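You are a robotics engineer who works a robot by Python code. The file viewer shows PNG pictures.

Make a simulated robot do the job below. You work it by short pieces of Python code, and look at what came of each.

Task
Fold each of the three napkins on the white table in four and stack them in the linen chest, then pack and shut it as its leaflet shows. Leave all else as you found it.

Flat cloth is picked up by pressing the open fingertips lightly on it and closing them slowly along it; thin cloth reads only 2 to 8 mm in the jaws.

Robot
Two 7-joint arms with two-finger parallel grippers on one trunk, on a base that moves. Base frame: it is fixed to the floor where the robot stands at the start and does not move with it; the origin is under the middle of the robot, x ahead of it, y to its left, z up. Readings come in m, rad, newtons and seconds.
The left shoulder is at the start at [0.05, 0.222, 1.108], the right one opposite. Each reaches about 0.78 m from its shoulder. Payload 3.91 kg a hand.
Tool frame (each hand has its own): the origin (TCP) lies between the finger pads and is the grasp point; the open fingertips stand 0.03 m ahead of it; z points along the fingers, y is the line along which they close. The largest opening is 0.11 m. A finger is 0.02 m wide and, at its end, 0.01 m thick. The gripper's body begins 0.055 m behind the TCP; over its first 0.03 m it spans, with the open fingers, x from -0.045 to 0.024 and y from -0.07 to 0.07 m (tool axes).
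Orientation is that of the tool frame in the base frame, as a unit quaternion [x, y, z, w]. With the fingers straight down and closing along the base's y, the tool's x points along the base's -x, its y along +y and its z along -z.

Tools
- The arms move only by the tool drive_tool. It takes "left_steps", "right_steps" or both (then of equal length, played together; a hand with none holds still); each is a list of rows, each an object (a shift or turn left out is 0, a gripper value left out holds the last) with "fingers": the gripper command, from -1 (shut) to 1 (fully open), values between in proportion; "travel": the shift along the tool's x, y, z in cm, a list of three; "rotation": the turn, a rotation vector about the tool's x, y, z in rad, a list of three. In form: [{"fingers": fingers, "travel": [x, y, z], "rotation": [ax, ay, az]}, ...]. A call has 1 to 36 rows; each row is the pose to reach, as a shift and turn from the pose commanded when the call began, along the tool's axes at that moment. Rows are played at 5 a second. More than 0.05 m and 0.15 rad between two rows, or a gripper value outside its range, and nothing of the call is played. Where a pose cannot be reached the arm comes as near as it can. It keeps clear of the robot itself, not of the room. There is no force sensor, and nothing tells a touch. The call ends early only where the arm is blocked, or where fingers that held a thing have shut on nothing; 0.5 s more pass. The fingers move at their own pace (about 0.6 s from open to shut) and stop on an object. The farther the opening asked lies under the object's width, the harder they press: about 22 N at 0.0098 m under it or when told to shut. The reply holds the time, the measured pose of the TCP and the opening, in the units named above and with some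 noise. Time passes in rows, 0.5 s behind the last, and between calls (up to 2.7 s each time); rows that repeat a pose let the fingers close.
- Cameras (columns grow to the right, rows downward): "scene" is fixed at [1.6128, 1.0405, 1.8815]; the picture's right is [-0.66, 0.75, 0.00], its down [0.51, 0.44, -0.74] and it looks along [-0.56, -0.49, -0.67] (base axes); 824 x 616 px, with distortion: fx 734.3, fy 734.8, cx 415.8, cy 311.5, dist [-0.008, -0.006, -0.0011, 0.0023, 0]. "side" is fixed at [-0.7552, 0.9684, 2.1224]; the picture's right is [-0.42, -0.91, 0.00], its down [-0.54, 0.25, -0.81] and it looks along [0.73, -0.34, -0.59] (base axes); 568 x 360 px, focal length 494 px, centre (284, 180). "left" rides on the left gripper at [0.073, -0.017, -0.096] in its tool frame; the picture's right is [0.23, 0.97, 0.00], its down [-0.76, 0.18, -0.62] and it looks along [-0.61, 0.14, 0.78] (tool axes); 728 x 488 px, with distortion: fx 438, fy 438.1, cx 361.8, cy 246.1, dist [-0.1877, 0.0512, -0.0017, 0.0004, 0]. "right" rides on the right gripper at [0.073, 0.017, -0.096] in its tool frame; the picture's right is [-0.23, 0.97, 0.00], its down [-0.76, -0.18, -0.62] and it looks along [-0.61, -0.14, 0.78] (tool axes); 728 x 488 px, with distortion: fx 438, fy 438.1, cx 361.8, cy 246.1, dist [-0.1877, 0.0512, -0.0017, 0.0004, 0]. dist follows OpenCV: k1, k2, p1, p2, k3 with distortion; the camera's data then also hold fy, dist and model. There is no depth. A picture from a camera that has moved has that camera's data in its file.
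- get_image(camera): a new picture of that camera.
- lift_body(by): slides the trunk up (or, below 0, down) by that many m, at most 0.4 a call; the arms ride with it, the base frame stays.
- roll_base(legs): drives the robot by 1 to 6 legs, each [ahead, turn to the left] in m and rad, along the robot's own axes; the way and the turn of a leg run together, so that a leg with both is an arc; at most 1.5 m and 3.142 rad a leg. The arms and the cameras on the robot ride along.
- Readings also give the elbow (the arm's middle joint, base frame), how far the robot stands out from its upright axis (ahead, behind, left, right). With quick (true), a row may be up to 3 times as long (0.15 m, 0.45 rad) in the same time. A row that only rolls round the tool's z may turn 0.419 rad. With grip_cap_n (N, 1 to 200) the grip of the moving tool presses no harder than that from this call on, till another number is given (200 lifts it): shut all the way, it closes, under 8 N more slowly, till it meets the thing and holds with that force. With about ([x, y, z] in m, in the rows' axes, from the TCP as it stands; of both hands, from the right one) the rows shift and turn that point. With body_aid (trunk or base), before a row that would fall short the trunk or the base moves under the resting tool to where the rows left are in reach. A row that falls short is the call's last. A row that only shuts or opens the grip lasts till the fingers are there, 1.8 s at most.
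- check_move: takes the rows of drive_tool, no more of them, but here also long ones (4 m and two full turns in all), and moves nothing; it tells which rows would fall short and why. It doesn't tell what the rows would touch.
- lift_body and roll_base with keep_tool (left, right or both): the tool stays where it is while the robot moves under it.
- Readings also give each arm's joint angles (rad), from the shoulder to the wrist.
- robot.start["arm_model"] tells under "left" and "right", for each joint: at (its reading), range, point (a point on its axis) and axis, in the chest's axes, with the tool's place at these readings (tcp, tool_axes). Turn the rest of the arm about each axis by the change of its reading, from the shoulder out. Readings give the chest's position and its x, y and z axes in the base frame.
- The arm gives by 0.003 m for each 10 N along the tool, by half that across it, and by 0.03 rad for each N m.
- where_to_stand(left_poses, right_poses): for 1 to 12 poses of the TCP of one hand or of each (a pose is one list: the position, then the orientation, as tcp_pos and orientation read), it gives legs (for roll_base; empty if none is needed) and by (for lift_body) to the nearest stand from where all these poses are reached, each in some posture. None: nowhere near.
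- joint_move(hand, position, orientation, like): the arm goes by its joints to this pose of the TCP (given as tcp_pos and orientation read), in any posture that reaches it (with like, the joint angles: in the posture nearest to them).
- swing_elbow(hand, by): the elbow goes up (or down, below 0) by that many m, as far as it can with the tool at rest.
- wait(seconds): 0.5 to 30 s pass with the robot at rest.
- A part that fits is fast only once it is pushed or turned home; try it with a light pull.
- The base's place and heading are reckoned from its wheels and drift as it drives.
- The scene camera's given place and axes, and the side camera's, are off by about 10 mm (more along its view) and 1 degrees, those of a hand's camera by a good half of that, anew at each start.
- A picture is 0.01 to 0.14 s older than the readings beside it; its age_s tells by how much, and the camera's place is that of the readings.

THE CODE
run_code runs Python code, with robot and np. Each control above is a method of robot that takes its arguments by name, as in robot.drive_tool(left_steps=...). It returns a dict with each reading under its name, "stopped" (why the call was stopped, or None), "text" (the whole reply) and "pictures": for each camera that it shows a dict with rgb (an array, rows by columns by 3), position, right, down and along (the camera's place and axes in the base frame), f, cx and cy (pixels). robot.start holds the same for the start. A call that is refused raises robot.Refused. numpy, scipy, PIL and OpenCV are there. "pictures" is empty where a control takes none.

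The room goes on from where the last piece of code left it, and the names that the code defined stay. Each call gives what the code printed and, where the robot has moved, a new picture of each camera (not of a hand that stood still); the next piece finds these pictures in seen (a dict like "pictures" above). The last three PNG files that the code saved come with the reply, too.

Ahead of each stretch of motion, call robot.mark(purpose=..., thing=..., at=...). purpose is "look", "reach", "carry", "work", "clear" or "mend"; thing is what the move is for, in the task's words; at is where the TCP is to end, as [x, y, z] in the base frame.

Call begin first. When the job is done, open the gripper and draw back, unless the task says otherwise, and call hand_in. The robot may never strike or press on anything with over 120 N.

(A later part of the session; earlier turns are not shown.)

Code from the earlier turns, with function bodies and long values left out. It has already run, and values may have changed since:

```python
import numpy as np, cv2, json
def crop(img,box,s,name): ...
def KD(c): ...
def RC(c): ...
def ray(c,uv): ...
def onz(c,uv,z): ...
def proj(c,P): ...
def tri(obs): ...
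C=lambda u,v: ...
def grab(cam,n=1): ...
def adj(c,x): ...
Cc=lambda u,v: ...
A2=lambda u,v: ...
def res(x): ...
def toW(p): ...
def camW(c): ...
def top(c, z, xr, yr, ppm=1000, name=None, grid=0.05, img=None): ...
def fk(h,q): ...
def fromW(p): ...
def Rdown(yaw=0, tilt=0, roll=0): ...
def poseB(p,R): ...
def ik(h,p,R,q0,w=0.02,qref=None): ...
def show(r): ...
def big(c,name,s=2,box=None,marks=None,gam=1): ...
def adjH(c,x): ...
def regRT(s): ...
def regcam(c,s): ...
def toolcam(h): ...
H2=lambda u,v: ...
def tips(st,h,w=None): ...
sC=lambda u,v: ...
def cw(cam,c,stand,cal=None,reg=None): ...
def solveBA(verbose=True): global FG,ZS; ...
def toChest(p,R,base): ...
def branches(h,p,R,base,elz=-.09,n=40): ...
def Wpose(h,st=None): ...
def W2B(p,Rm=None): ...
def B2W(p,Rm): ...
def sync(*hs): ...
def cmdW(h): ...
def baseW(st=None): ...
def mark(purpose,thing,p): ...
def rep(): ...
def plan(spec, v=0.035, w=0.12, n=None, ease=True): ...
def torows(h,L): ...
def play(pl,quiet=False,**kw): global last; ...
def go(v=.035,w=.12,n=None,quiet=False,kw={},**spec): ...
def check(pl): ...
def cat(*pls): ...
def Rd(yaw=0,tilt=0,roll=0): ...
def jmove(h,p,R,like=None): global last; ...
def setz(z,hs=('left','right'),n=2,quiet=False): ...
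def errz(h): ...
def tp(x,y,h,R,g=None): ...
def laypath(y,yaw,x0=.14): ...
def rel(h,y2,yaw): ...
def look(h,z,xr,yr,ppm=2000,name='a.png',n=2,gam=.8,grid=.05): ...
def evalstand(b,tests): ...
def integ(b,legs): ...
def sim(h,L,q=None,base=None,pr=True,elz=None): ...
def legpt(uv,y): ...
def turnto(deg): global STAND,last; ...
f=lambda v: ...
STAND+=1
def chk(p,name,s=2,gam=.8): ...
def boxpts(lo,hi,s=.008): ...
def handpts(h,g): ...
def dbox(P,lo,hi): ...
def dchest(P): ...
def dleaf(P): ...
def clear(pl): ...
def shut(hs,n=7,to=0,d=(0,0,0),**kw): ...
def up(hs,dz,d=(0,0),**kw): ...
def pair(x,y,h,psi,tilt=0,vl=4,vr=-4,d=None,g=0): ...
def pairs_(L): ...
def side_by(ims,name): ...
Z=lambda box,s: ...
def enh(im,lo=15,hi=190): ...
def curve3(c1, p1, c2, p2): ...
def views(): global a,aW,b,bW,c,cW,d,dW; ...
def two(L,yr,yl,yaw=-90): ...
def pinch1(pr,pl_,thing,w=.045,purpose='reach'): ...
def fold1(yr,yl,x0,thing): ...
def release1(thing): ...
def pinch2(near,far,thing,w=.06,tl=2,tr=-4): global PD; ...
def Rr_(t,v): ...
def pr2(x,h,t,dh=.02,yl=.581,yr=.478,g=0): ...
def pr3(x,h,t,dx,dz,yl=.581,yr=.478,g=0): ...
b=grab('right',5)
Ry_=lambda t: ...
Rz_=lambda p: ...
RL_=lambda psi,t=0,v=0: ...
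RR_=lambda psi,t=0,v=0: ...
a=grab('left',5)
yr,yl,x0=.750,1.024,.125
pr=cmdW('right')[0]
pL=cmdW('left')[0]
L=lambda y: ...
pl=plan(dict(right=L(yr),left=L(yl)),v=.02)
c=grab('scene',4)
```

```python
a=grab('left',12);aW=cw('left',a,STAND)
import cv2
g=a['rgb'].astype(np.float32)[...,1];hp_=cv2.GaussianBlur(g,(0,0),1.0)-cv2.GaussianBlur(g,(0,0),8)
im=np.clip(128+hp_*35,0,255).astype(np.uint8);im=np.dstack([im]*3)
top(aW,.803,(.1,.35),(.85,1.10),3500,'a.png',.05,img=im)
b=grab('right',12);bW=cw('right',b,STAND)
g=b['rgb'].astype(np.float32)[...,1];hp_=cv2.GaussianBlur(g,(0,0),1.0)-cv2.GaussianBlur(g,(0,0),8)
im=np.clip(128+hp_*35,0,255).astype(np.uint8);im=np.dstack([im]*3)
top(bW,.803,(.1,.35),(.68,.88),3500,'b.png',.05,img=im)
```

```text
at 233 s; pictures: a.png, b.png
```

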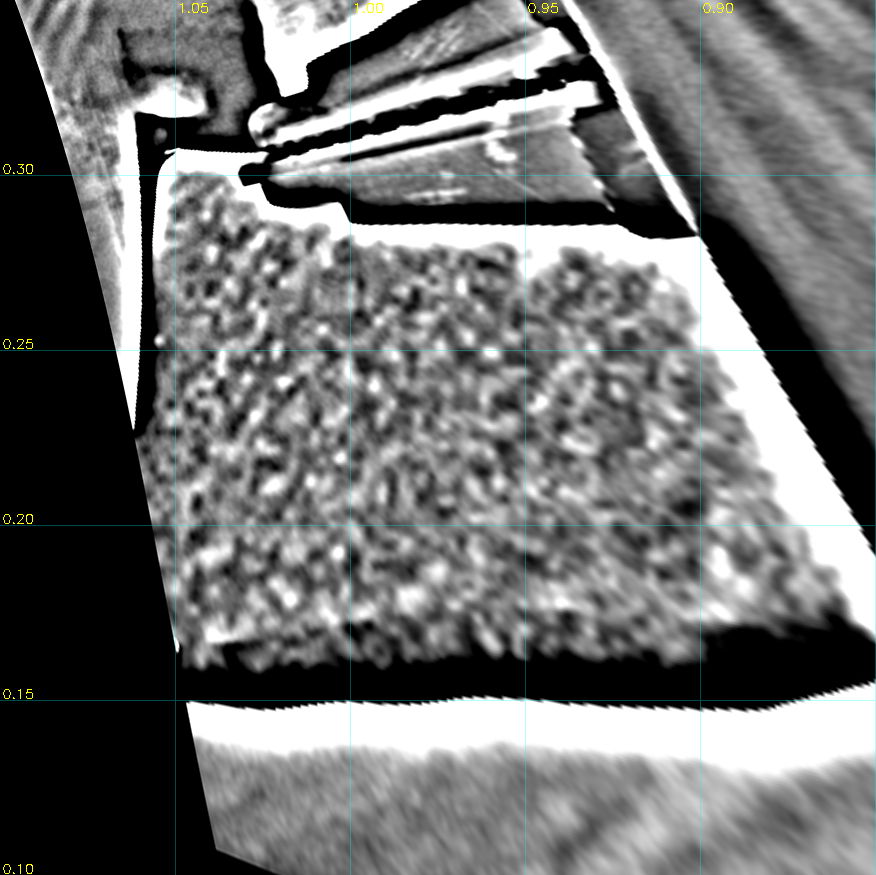

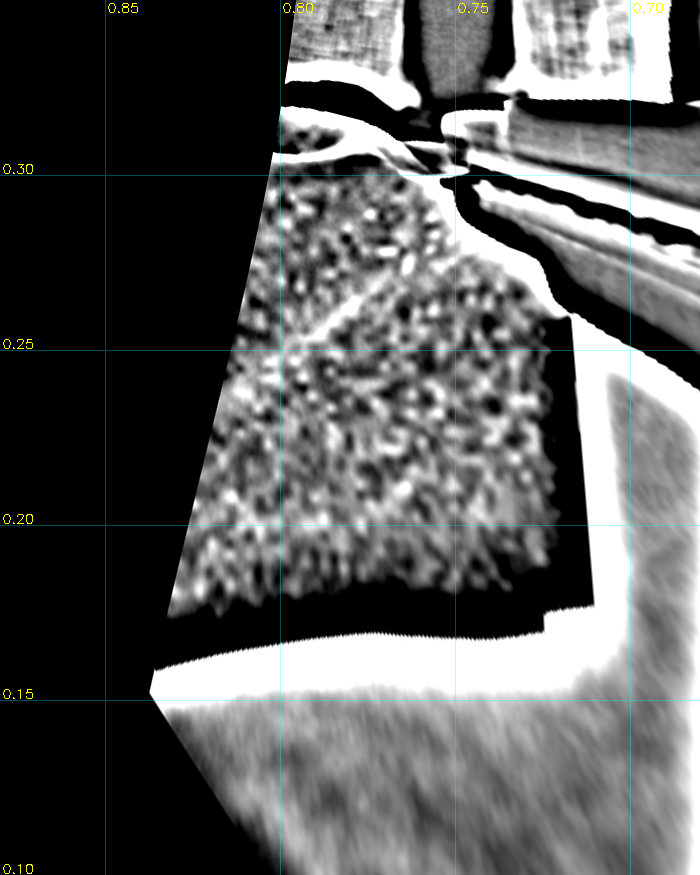

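```python
release1('teal napkin')
A=look('left',.803,(.08,.40),(.68,1.12),2400,'a.png',n=4,gam=.6,grid=.025)
B=look('right',.803,(.08,.40),(.68,1.12),2400,'b.png',n=4,gam=.6,grid=.025)
c=grab('scene',4);cW=cw('scene',c,None);top(cW,.803,(.08,.40),(.68,1.12),2400,'c.png',.025)
```

```text
{'hh': (0.1121, 6), 'ch': (0.0209, 0), 'leaf': (0.1431, 3), 'zmin': (0.8098, 1)}
left p [0.235  1.0505 0.9998] err mm [ 0.   0.5 -0.2] rot [-0.001 -0.006 -0.001] open 0.1095 q [ 1.75  1.09 -1.74  1.98  1.64 -1.52 -0.82] el [0.01 1.23 1.2 ]
right p [0.31   0.7807 0.9899] err mm [ 0.   0.7 -0.1] rot [-0.001  0.003  0.001] open 0.0599 q [ 1.83  0.23 -1.89  1.56 -1.31  1.32  0.7 ] el [0.24 0.51 1.25]
base [-0.1278  0.7326  1.1762  0.1332] stopped None {"left joints allow a turn about the tool's z of": [2.094, -3.84], "right joints allow a turn about the tool's z of": [2.618, -3.665]}
at 236 s; pictures: scene, right, left, side, a.png, b.png, c.png
```

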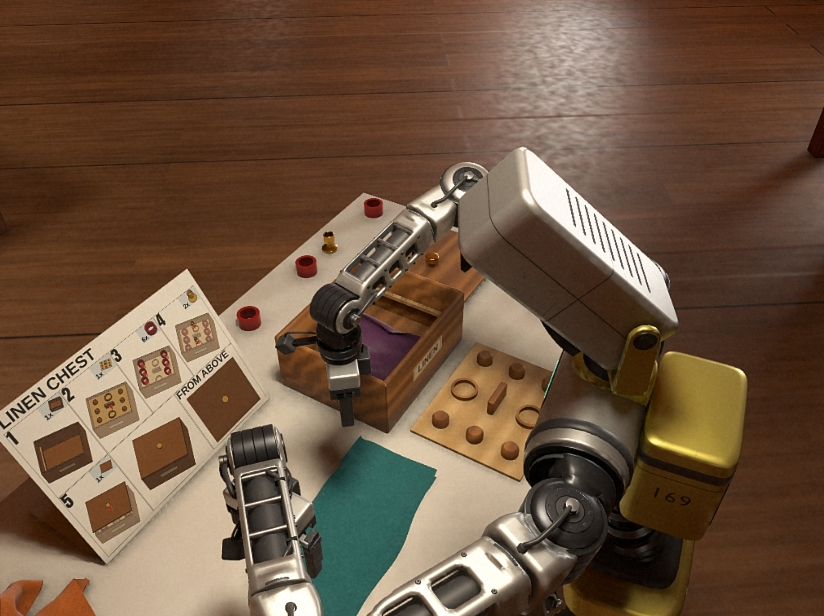

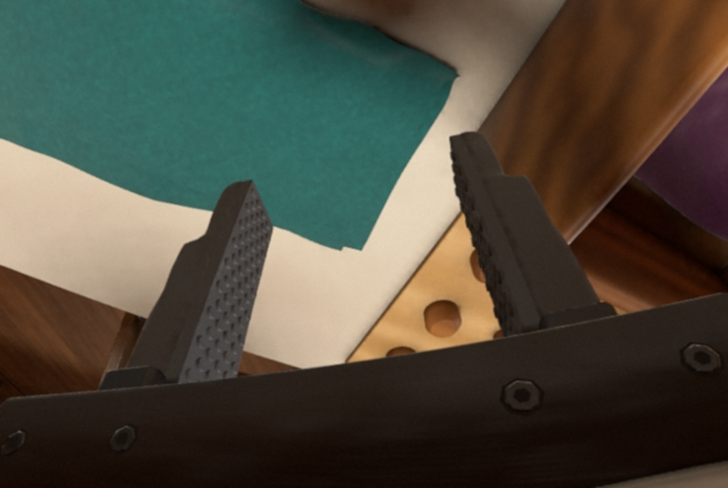

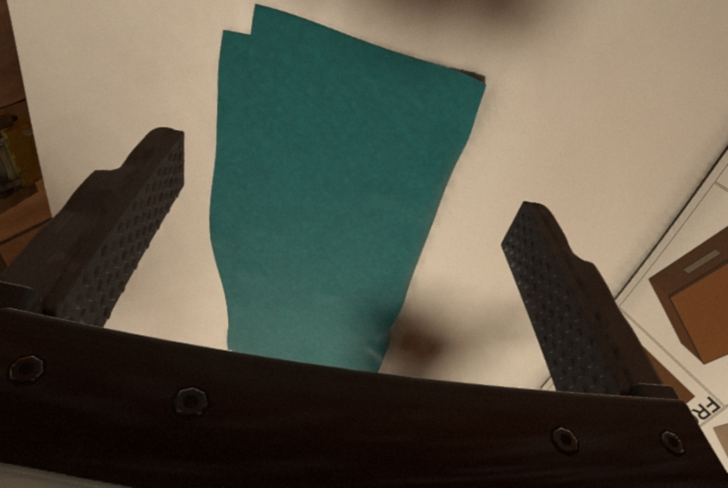

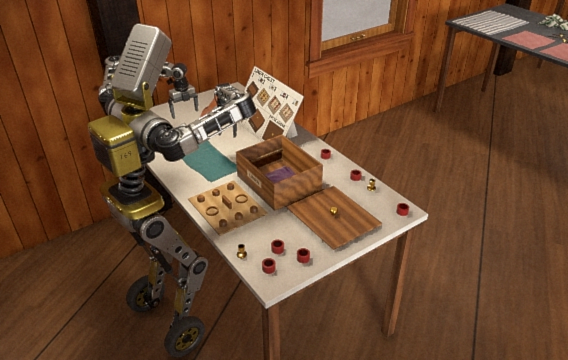

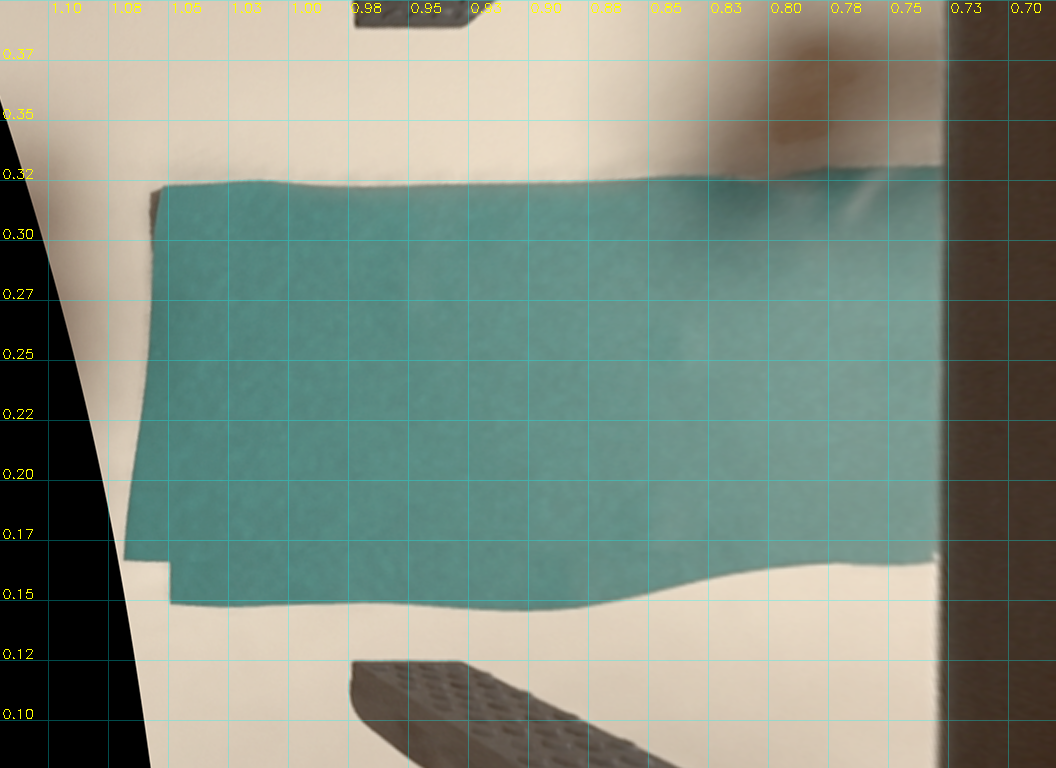

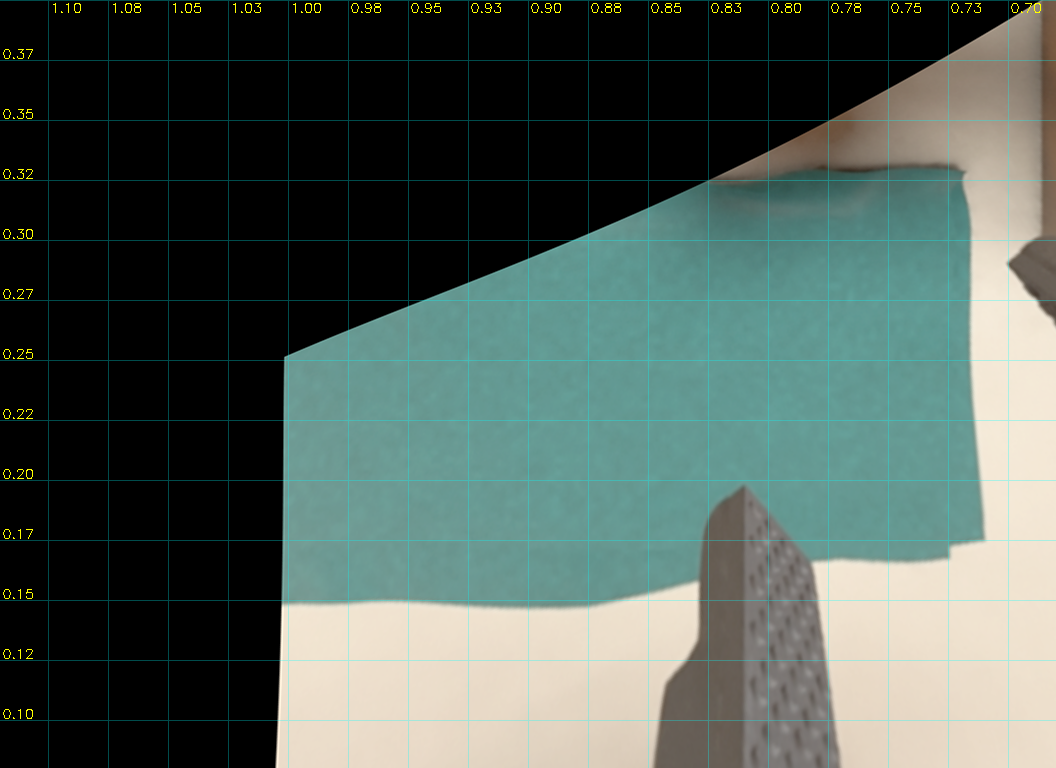

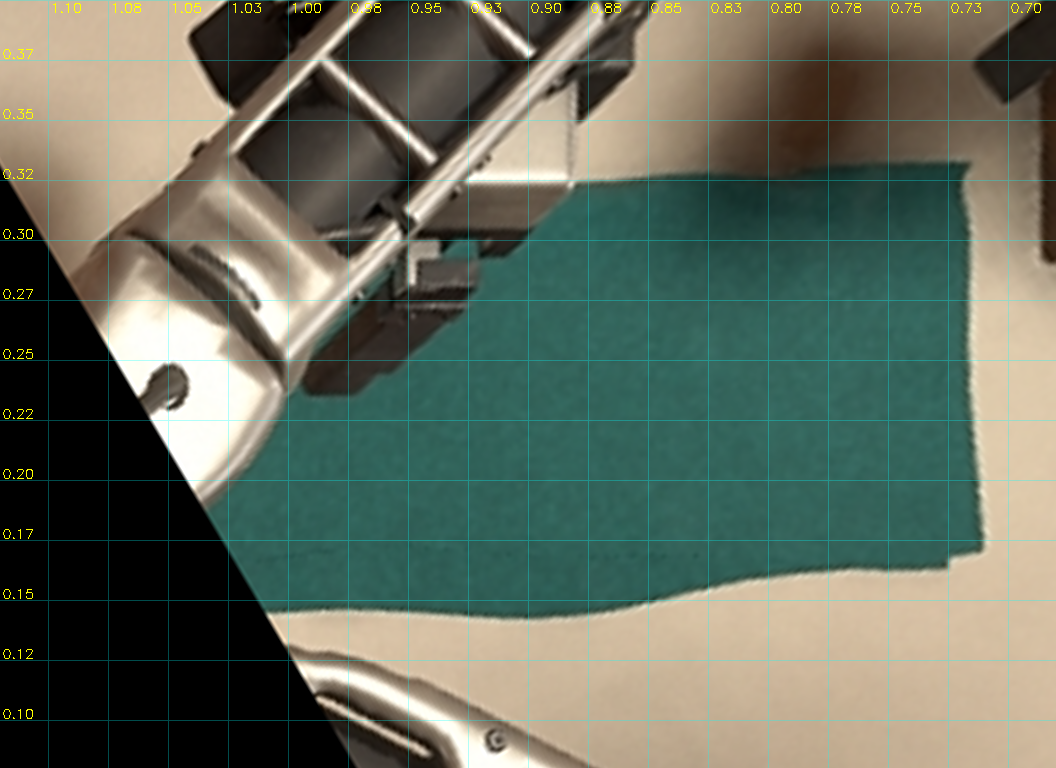

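```python
pinch2((.191,.893),(.298,.897),'teal napkin')
views();big(a,'a.png',1.5,gam=.6);big(b,'b.png',1.5,gam=.6);big(c,'c.png',4,(220,400,520,616),gam=.7)
```

```text
20 every row is in reach
{'hh': (0.0261, 17), 'ch': (0.0691, 0), 'leaf': (0.1676, 19), 'zmin': (0.7995, 19)}
left p [0.1898 0.8927 0.8318] err mm [-0.2 -0.3  1.6] rot [ 0.001 -0.005  0.002] open 0.0585 q [ 1.38  0.64 -1.92  2.06  1.16 -1.24  1.43] el [0.11 1.15 1.12]
right p [0.2999 0.8977 0.8321] err mm [-0.2  0.6  2. ] rot [ 0.003 -0.002 -0.001] open 0.0599 q [ 1.45 -0.26 -2.04  0.88 -1.31  1.18  1.21] el [0.22 0.65 1.13]
base [-0.1285  0.7324  1.1762  0.1332] stopped None {"left joints allow a turn about the tool's z of": [4.538, -1.745], "right joints allow a turn about the tool's z of": [1.92, -4.189]}
left p [0.202  0.8934 0.8318] err mm [0.  0.4 0.8] rot [0.002 0.001 0.   ] open 0.003 q [ 1.38  0.63 -1.91  2.01  1.19 -1.23  1.38] el [0.11 1.15 1.12]
right p [0.3108 0.8977 0.8323] err mm [-1.3  0.6  1.4] rot [-0.001  0.003  0.004] open 0.0092 q [ 1.43 -0.28 -2.03  0.8  -1.3   1.21  1.14] el [0.21 0.66 1.13]
base [-0.1283  0.7326  1.1761  0.1332] stopped None {"left joints allow a turn about the tool's z of": [4.538, -1.745], "right joints allow a turn about the tool's z of": [1.92, -4.014]}
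at 243 s; pictures: scene, right, left, side, a.png, b.png, c.png
```

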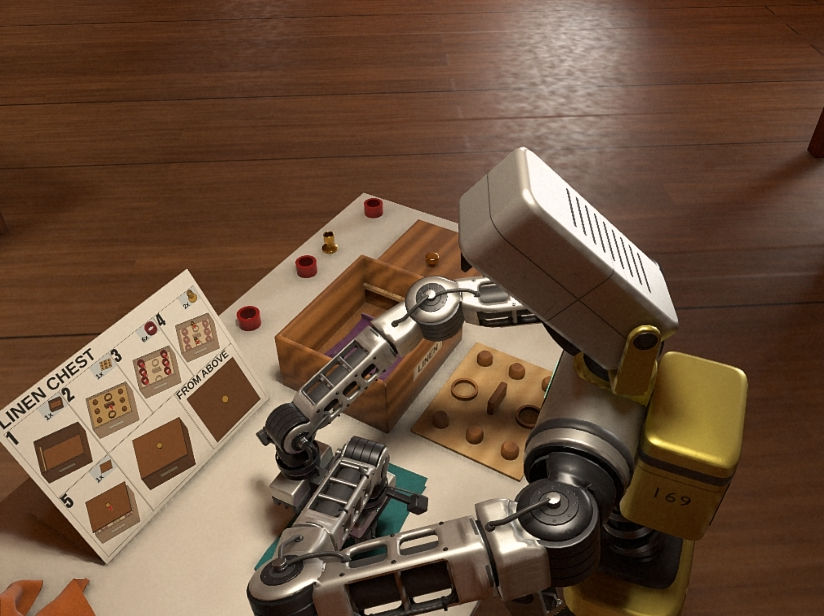

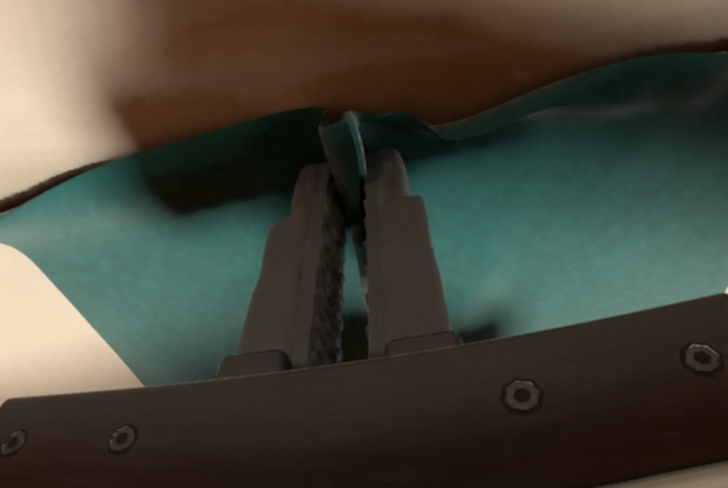

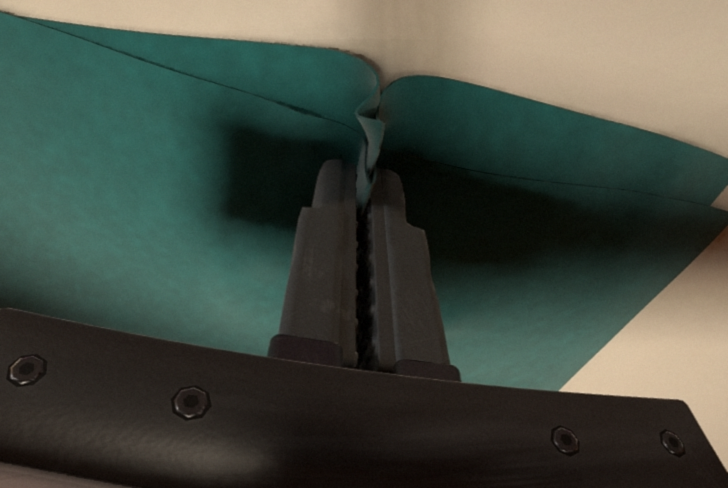

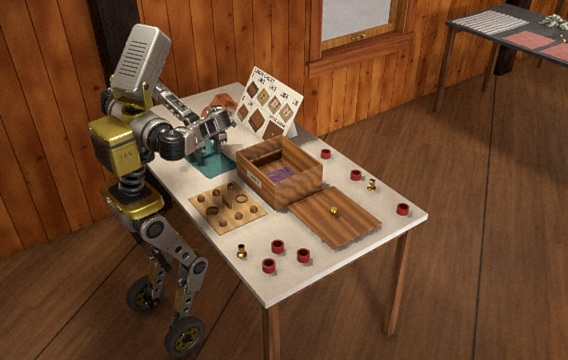

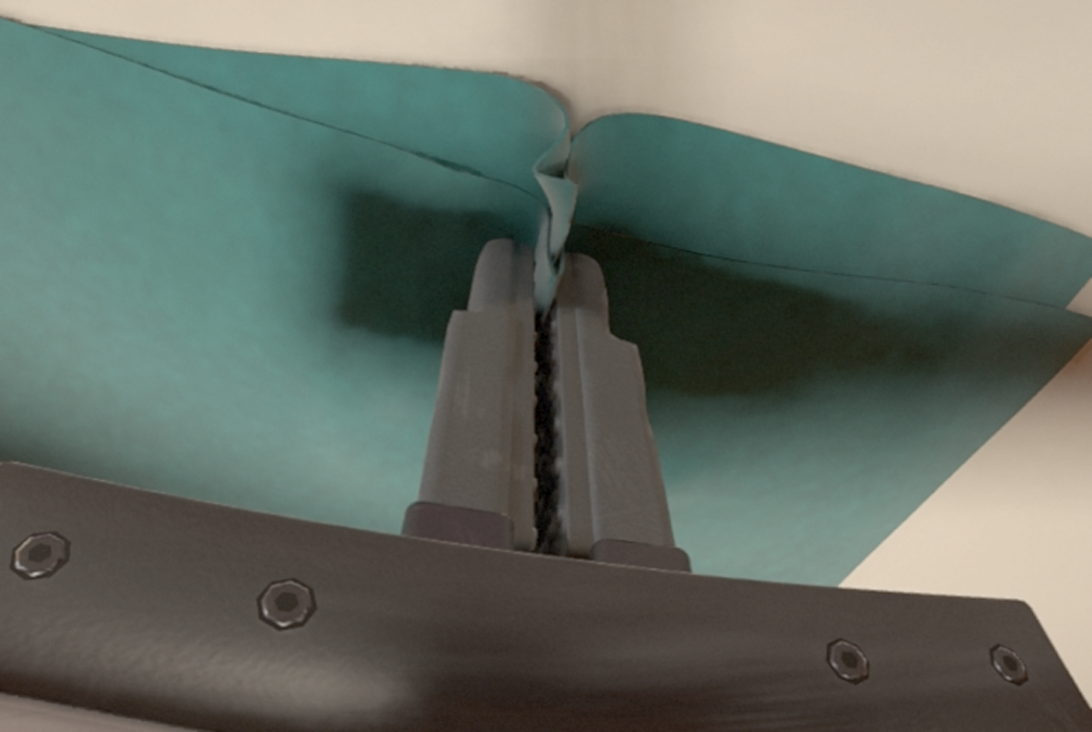

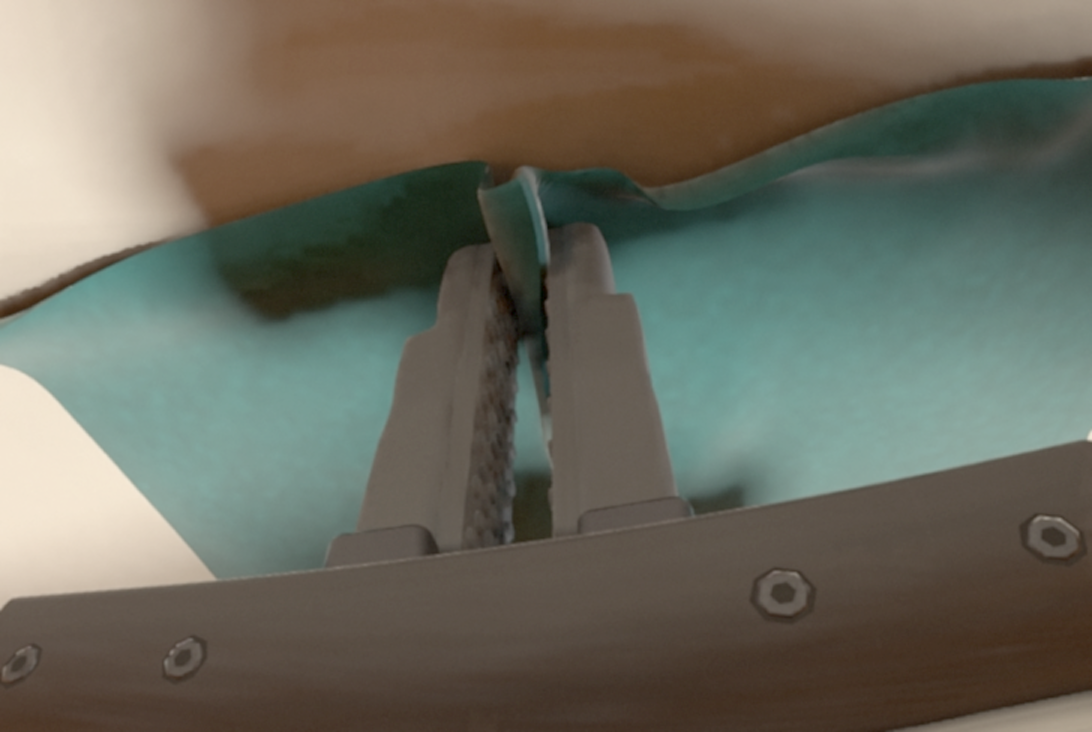

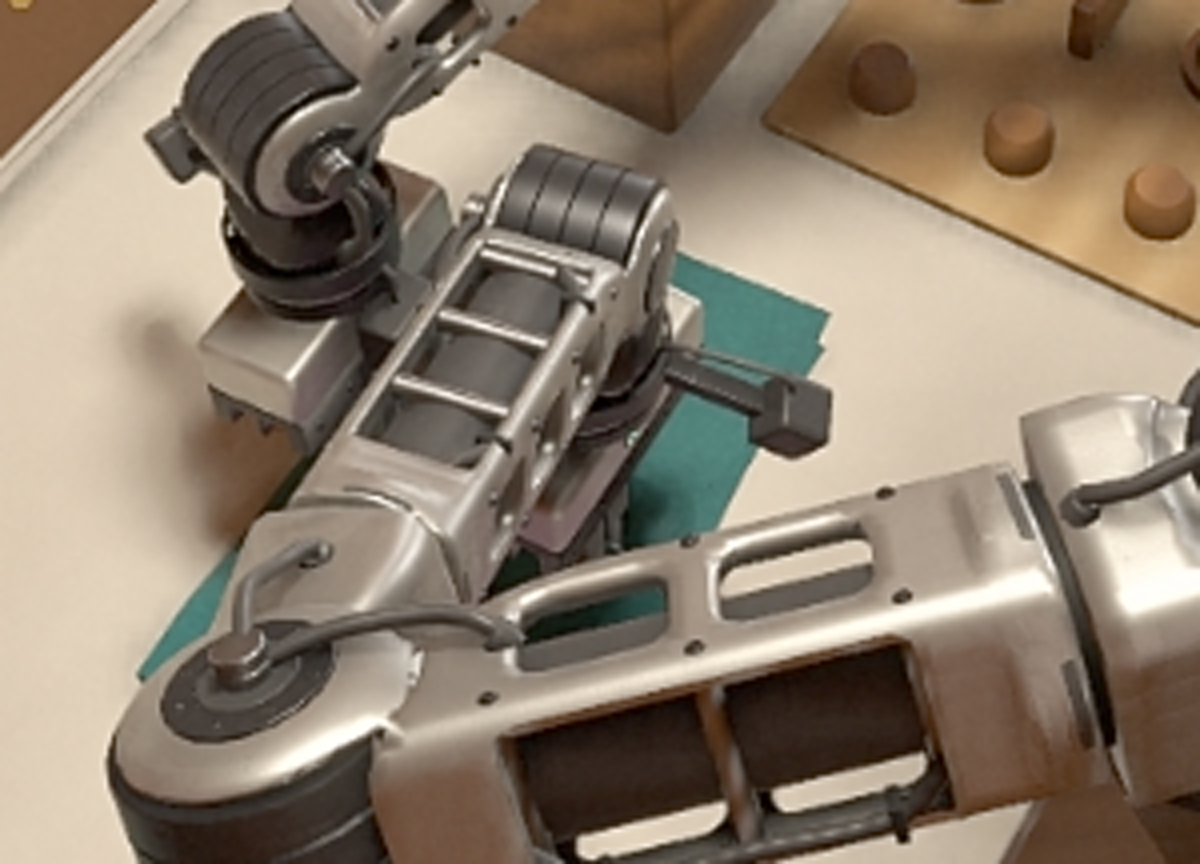

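```python
pl={h:[(cmdW(h)[0]+[0,0,dz],cmdW(h)[1],0) for dz in(.002,.004,.006)] for h in('left','right')}
mark('work','teal napkin',pl['right'][-1][0]);play(pl)
views();big(a,'a.png',1.5,gam=.6);big(b,'b.png',1.5,gam=.6)
```

```text
left p [0.202  0.8931 0.8371] err mm [0.1 0.1 0.1] rot [0.001 0.001 0.002] open 0.003 q [ 1.39  0.63 -1.9   2.02  1.2  -1.24  1.39] el [0.11 1.15 1.12]
right p [0.3115 0.8977 0.8374] err mm [-0.6  0.7  0.5] rot [-0.003  0.002  0.004] open 0.0081 q [ 1.45 -0.28 -2.03  0.82 -1.29  1.21  1.15] el [0.21 0.65 1.13]
base [-0.1278  0.7327  1.176   0.1332] stopped None {"left joints allow a turn about the tool's z of": [4.538, -1.745], "right joints allow a turn about the tool's z of": [1.92, -4.189]}
at 244 s; pictures: scene, right, left, side, a.png, b.png
```

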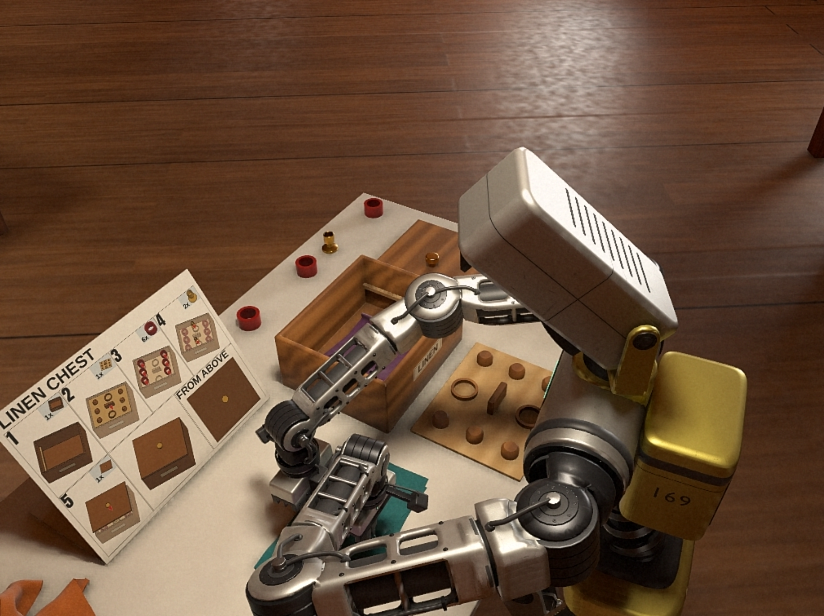

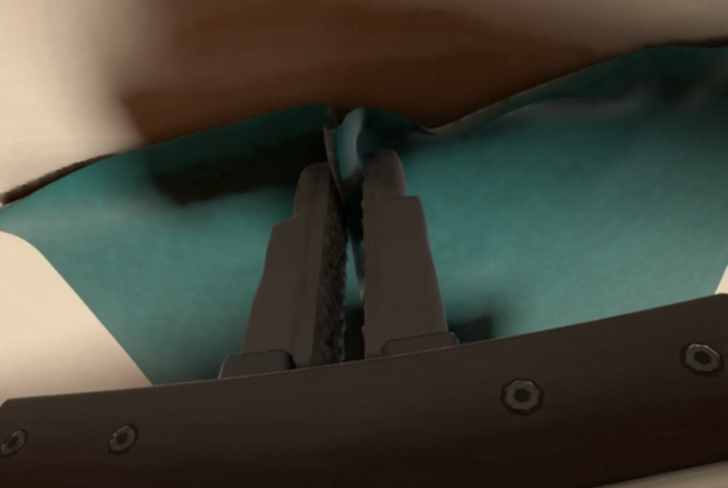

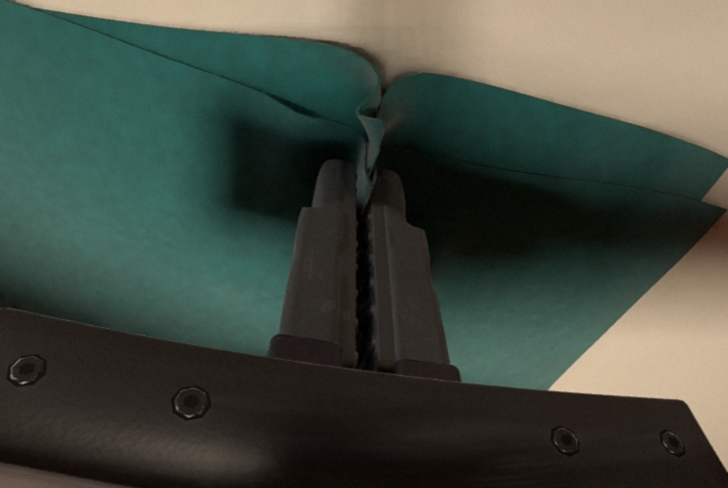

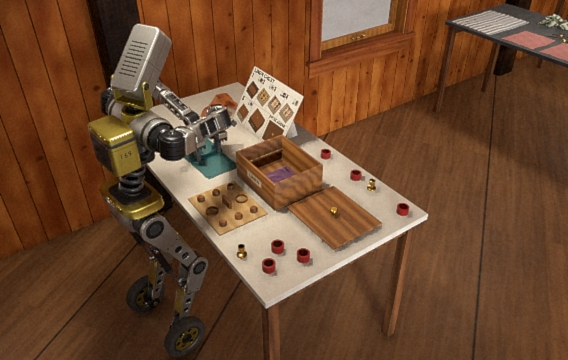

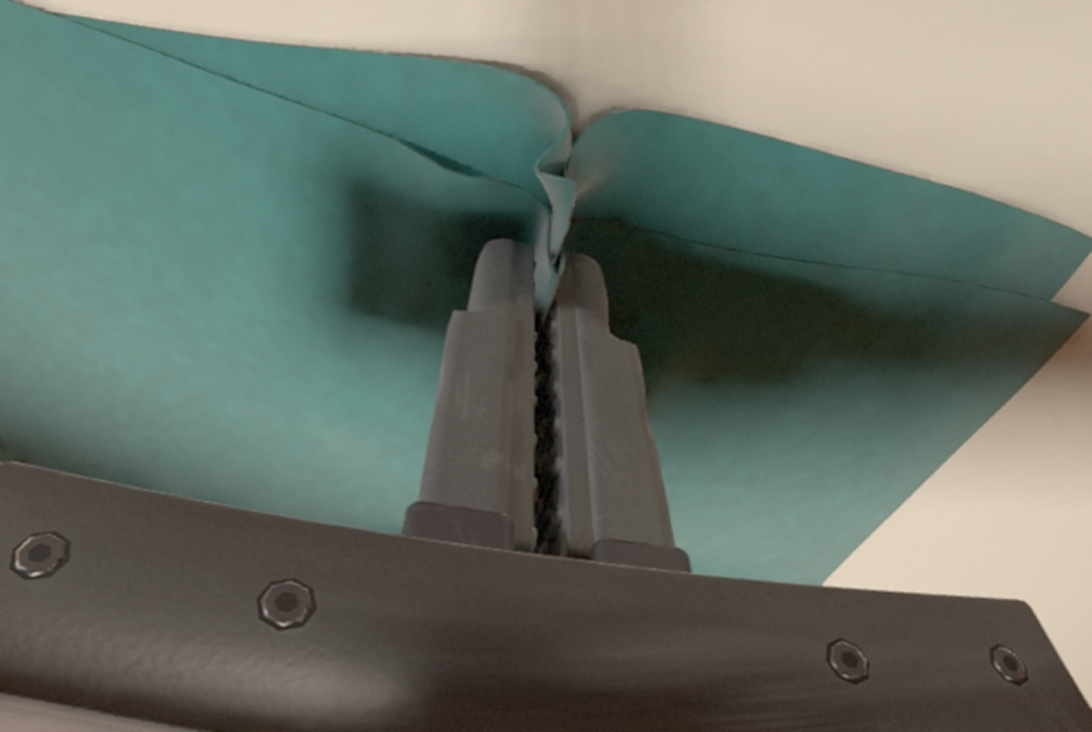

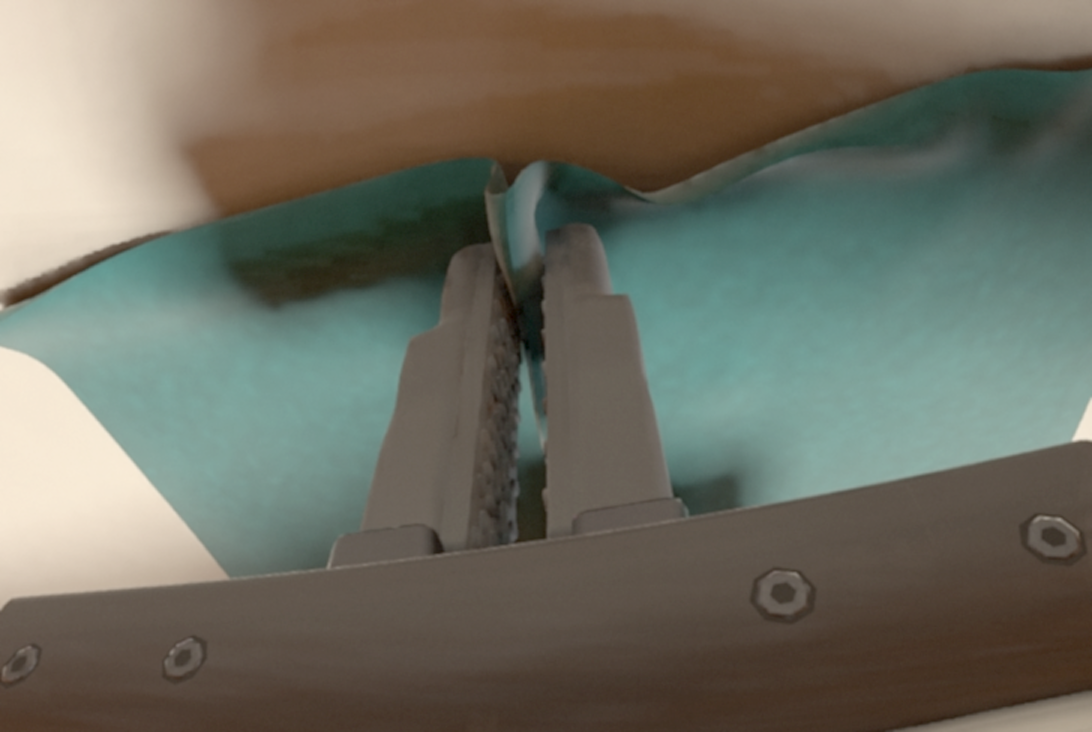

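```python
pl=plan(pairs_([pair(.256,.893,.09,-2,0,2.5,-4)]),v=.02);check(pl);clear(pl)
mark('work','teal napkin',pl['right'][-1][0]);play(pl)
views();big(a,'a.png',1.5,gam=.6);big(b,'b.png',1.5,gam=.6)
```

```text
6 every row is in reach
{'hh': (0.0262, 0), 'ch': (0.1403, 3), 'leaf': (0.1643, 0), 'zmin': (0.8146, 0)}
left p [0.2014 0.8955 0.9207] err mm [0.2 0.6 0.7] rot [ 0.001 -0.    -0.   ] open 0.003 q [ 1.55  0.69 -1.81  2.14  1.38 -1.36  1.31] el [0.11 1.17 1.17]
right p [0.3112 0.8912 0.9195] err mm [-0.4  0.1 -0.4] rot [0.002 0.002 0.001] open 0.0081 q [ 1.63 -0.18 -1.95  1.02 -1.24  1.29  1.3 ] el [0.23 0.63 1.19]
base [-0.1278  0.7327  1.1801  0.1332] stopped None {"left joints allow a turn about the tool's z of": [4.363, -1.745], "right joints allow a turn about the tool's z of": [1.745, -4.189]}
at 246 s; pictures: scene, right, left, side, a.png, b.png
```

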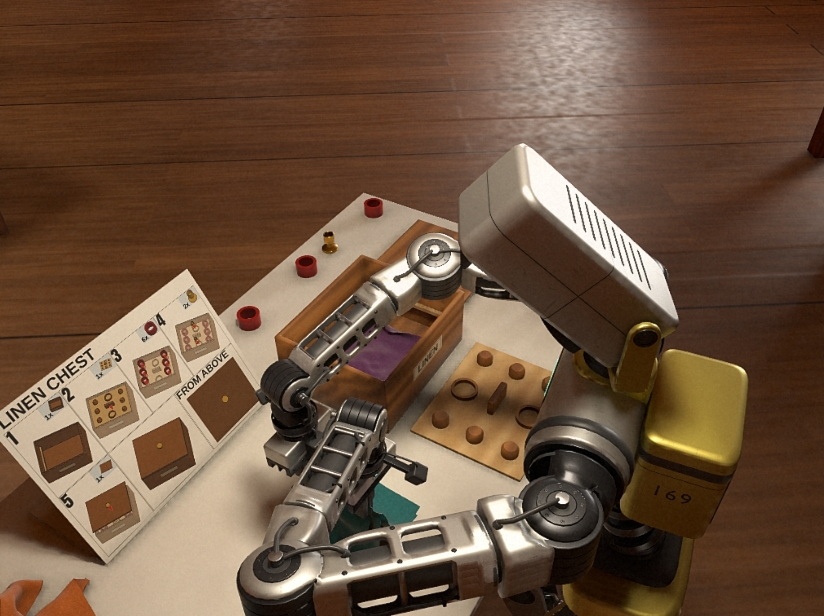

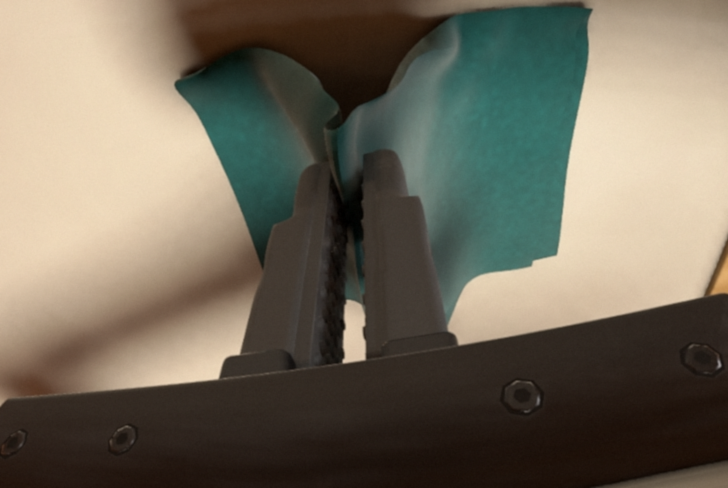

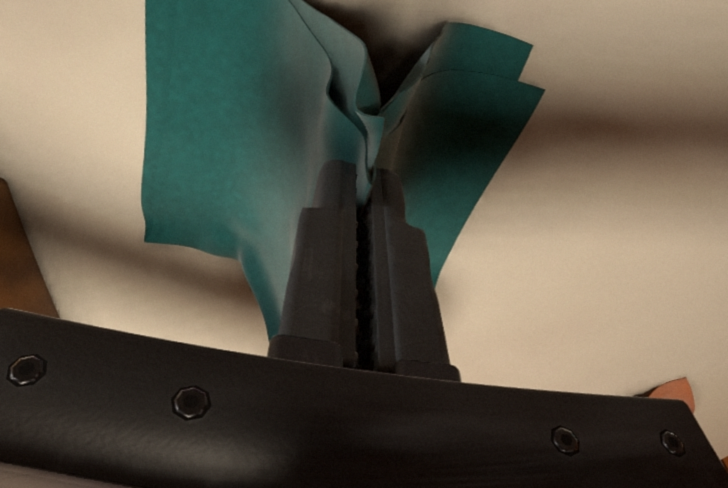

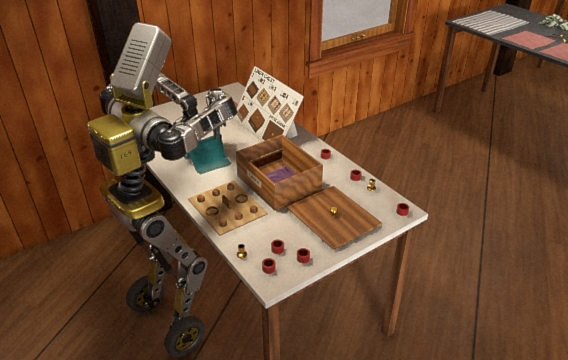

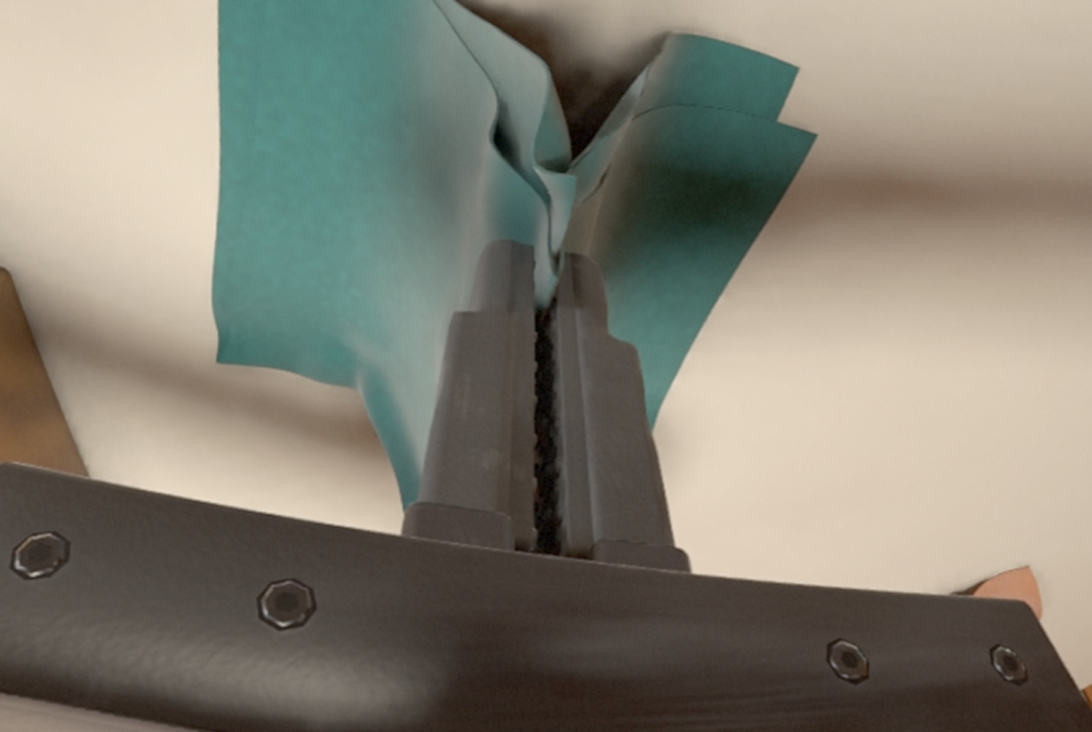

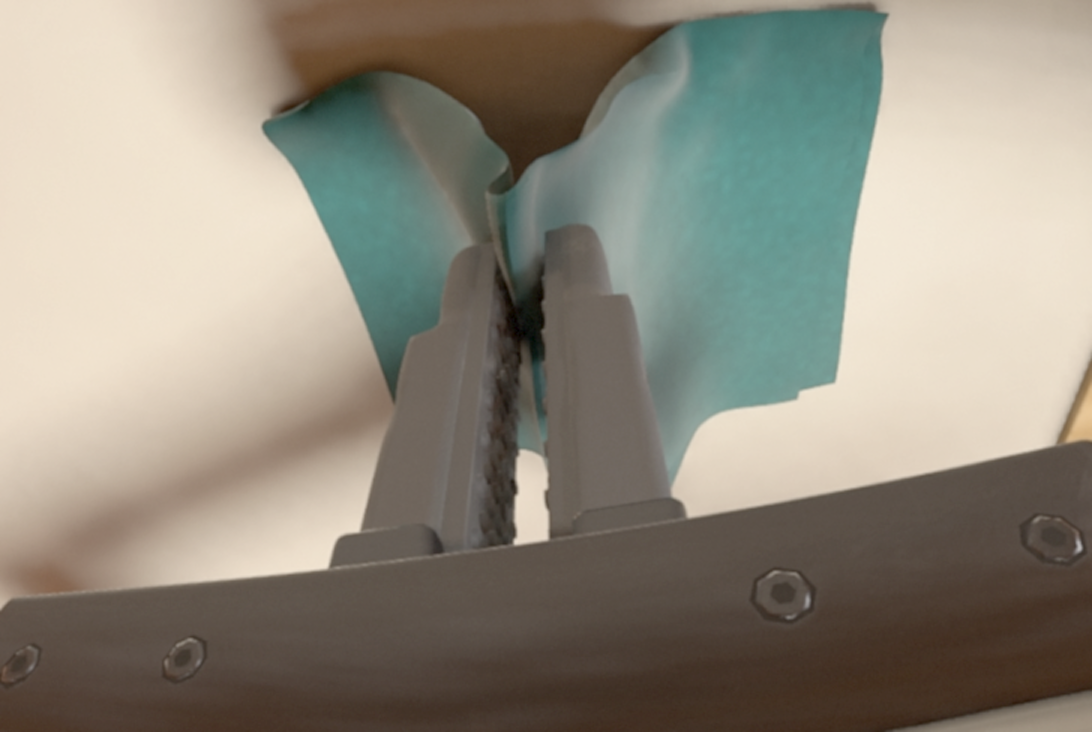

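```python
pl=plan(pairs_([pair(.252,.885,.17,-15,0,3,-4),pair(.26,.85,.26,-45,3,3,-4),pair(.28,.79,.325,-74,8,3,-4)]),v=.025,w=.1);check(pl);clear(pl)
mark('carry','teal napkin',pl['right'][-1][0]);play(pl)
views();big(a,'a.png',1.5,gam=.6);big(b,'b.png',1.5,gam=.6);big(c,'c.png',4,(220,300,520,516),gam=.7)
```

```text
15 every row is in reach
{'hh': (0.0261, 6), 'ch': (0.144, 0), 'leaf': (0.2072, 0), 'zmin': (0.9023, 0)}
left p [0.2604 0.8437 1.1554] err mm [-0.2  0.7  0.8] rot [-0.002  0.004 -0.001] open 0.0026 q [ 1.92  0.48 -1.43  1.82  1.83 -1.68 -0.06] el [0.13 1.11 1.28]
right p [0.2909 0.7371 1.1546] err mm [-0.3  0.6 -0.1] rot [-0.003  0.003  0.002] open 0.0085 q [ 2.28  0.4  -1.9   1.72 -1.03  1.39  2.62] el [0.18 0.45 1.36]
base [-0.1278  0.7327  1.1795  0.1332] stopped None {"left joints allow a turn about the tool's z of": [2.967, -3.142], "right joints allow a turn about the tool's z of": [0.873, -5.76]}
at 251 s; pictures: scene, right, left, side, a.png, b.png, c.png
```

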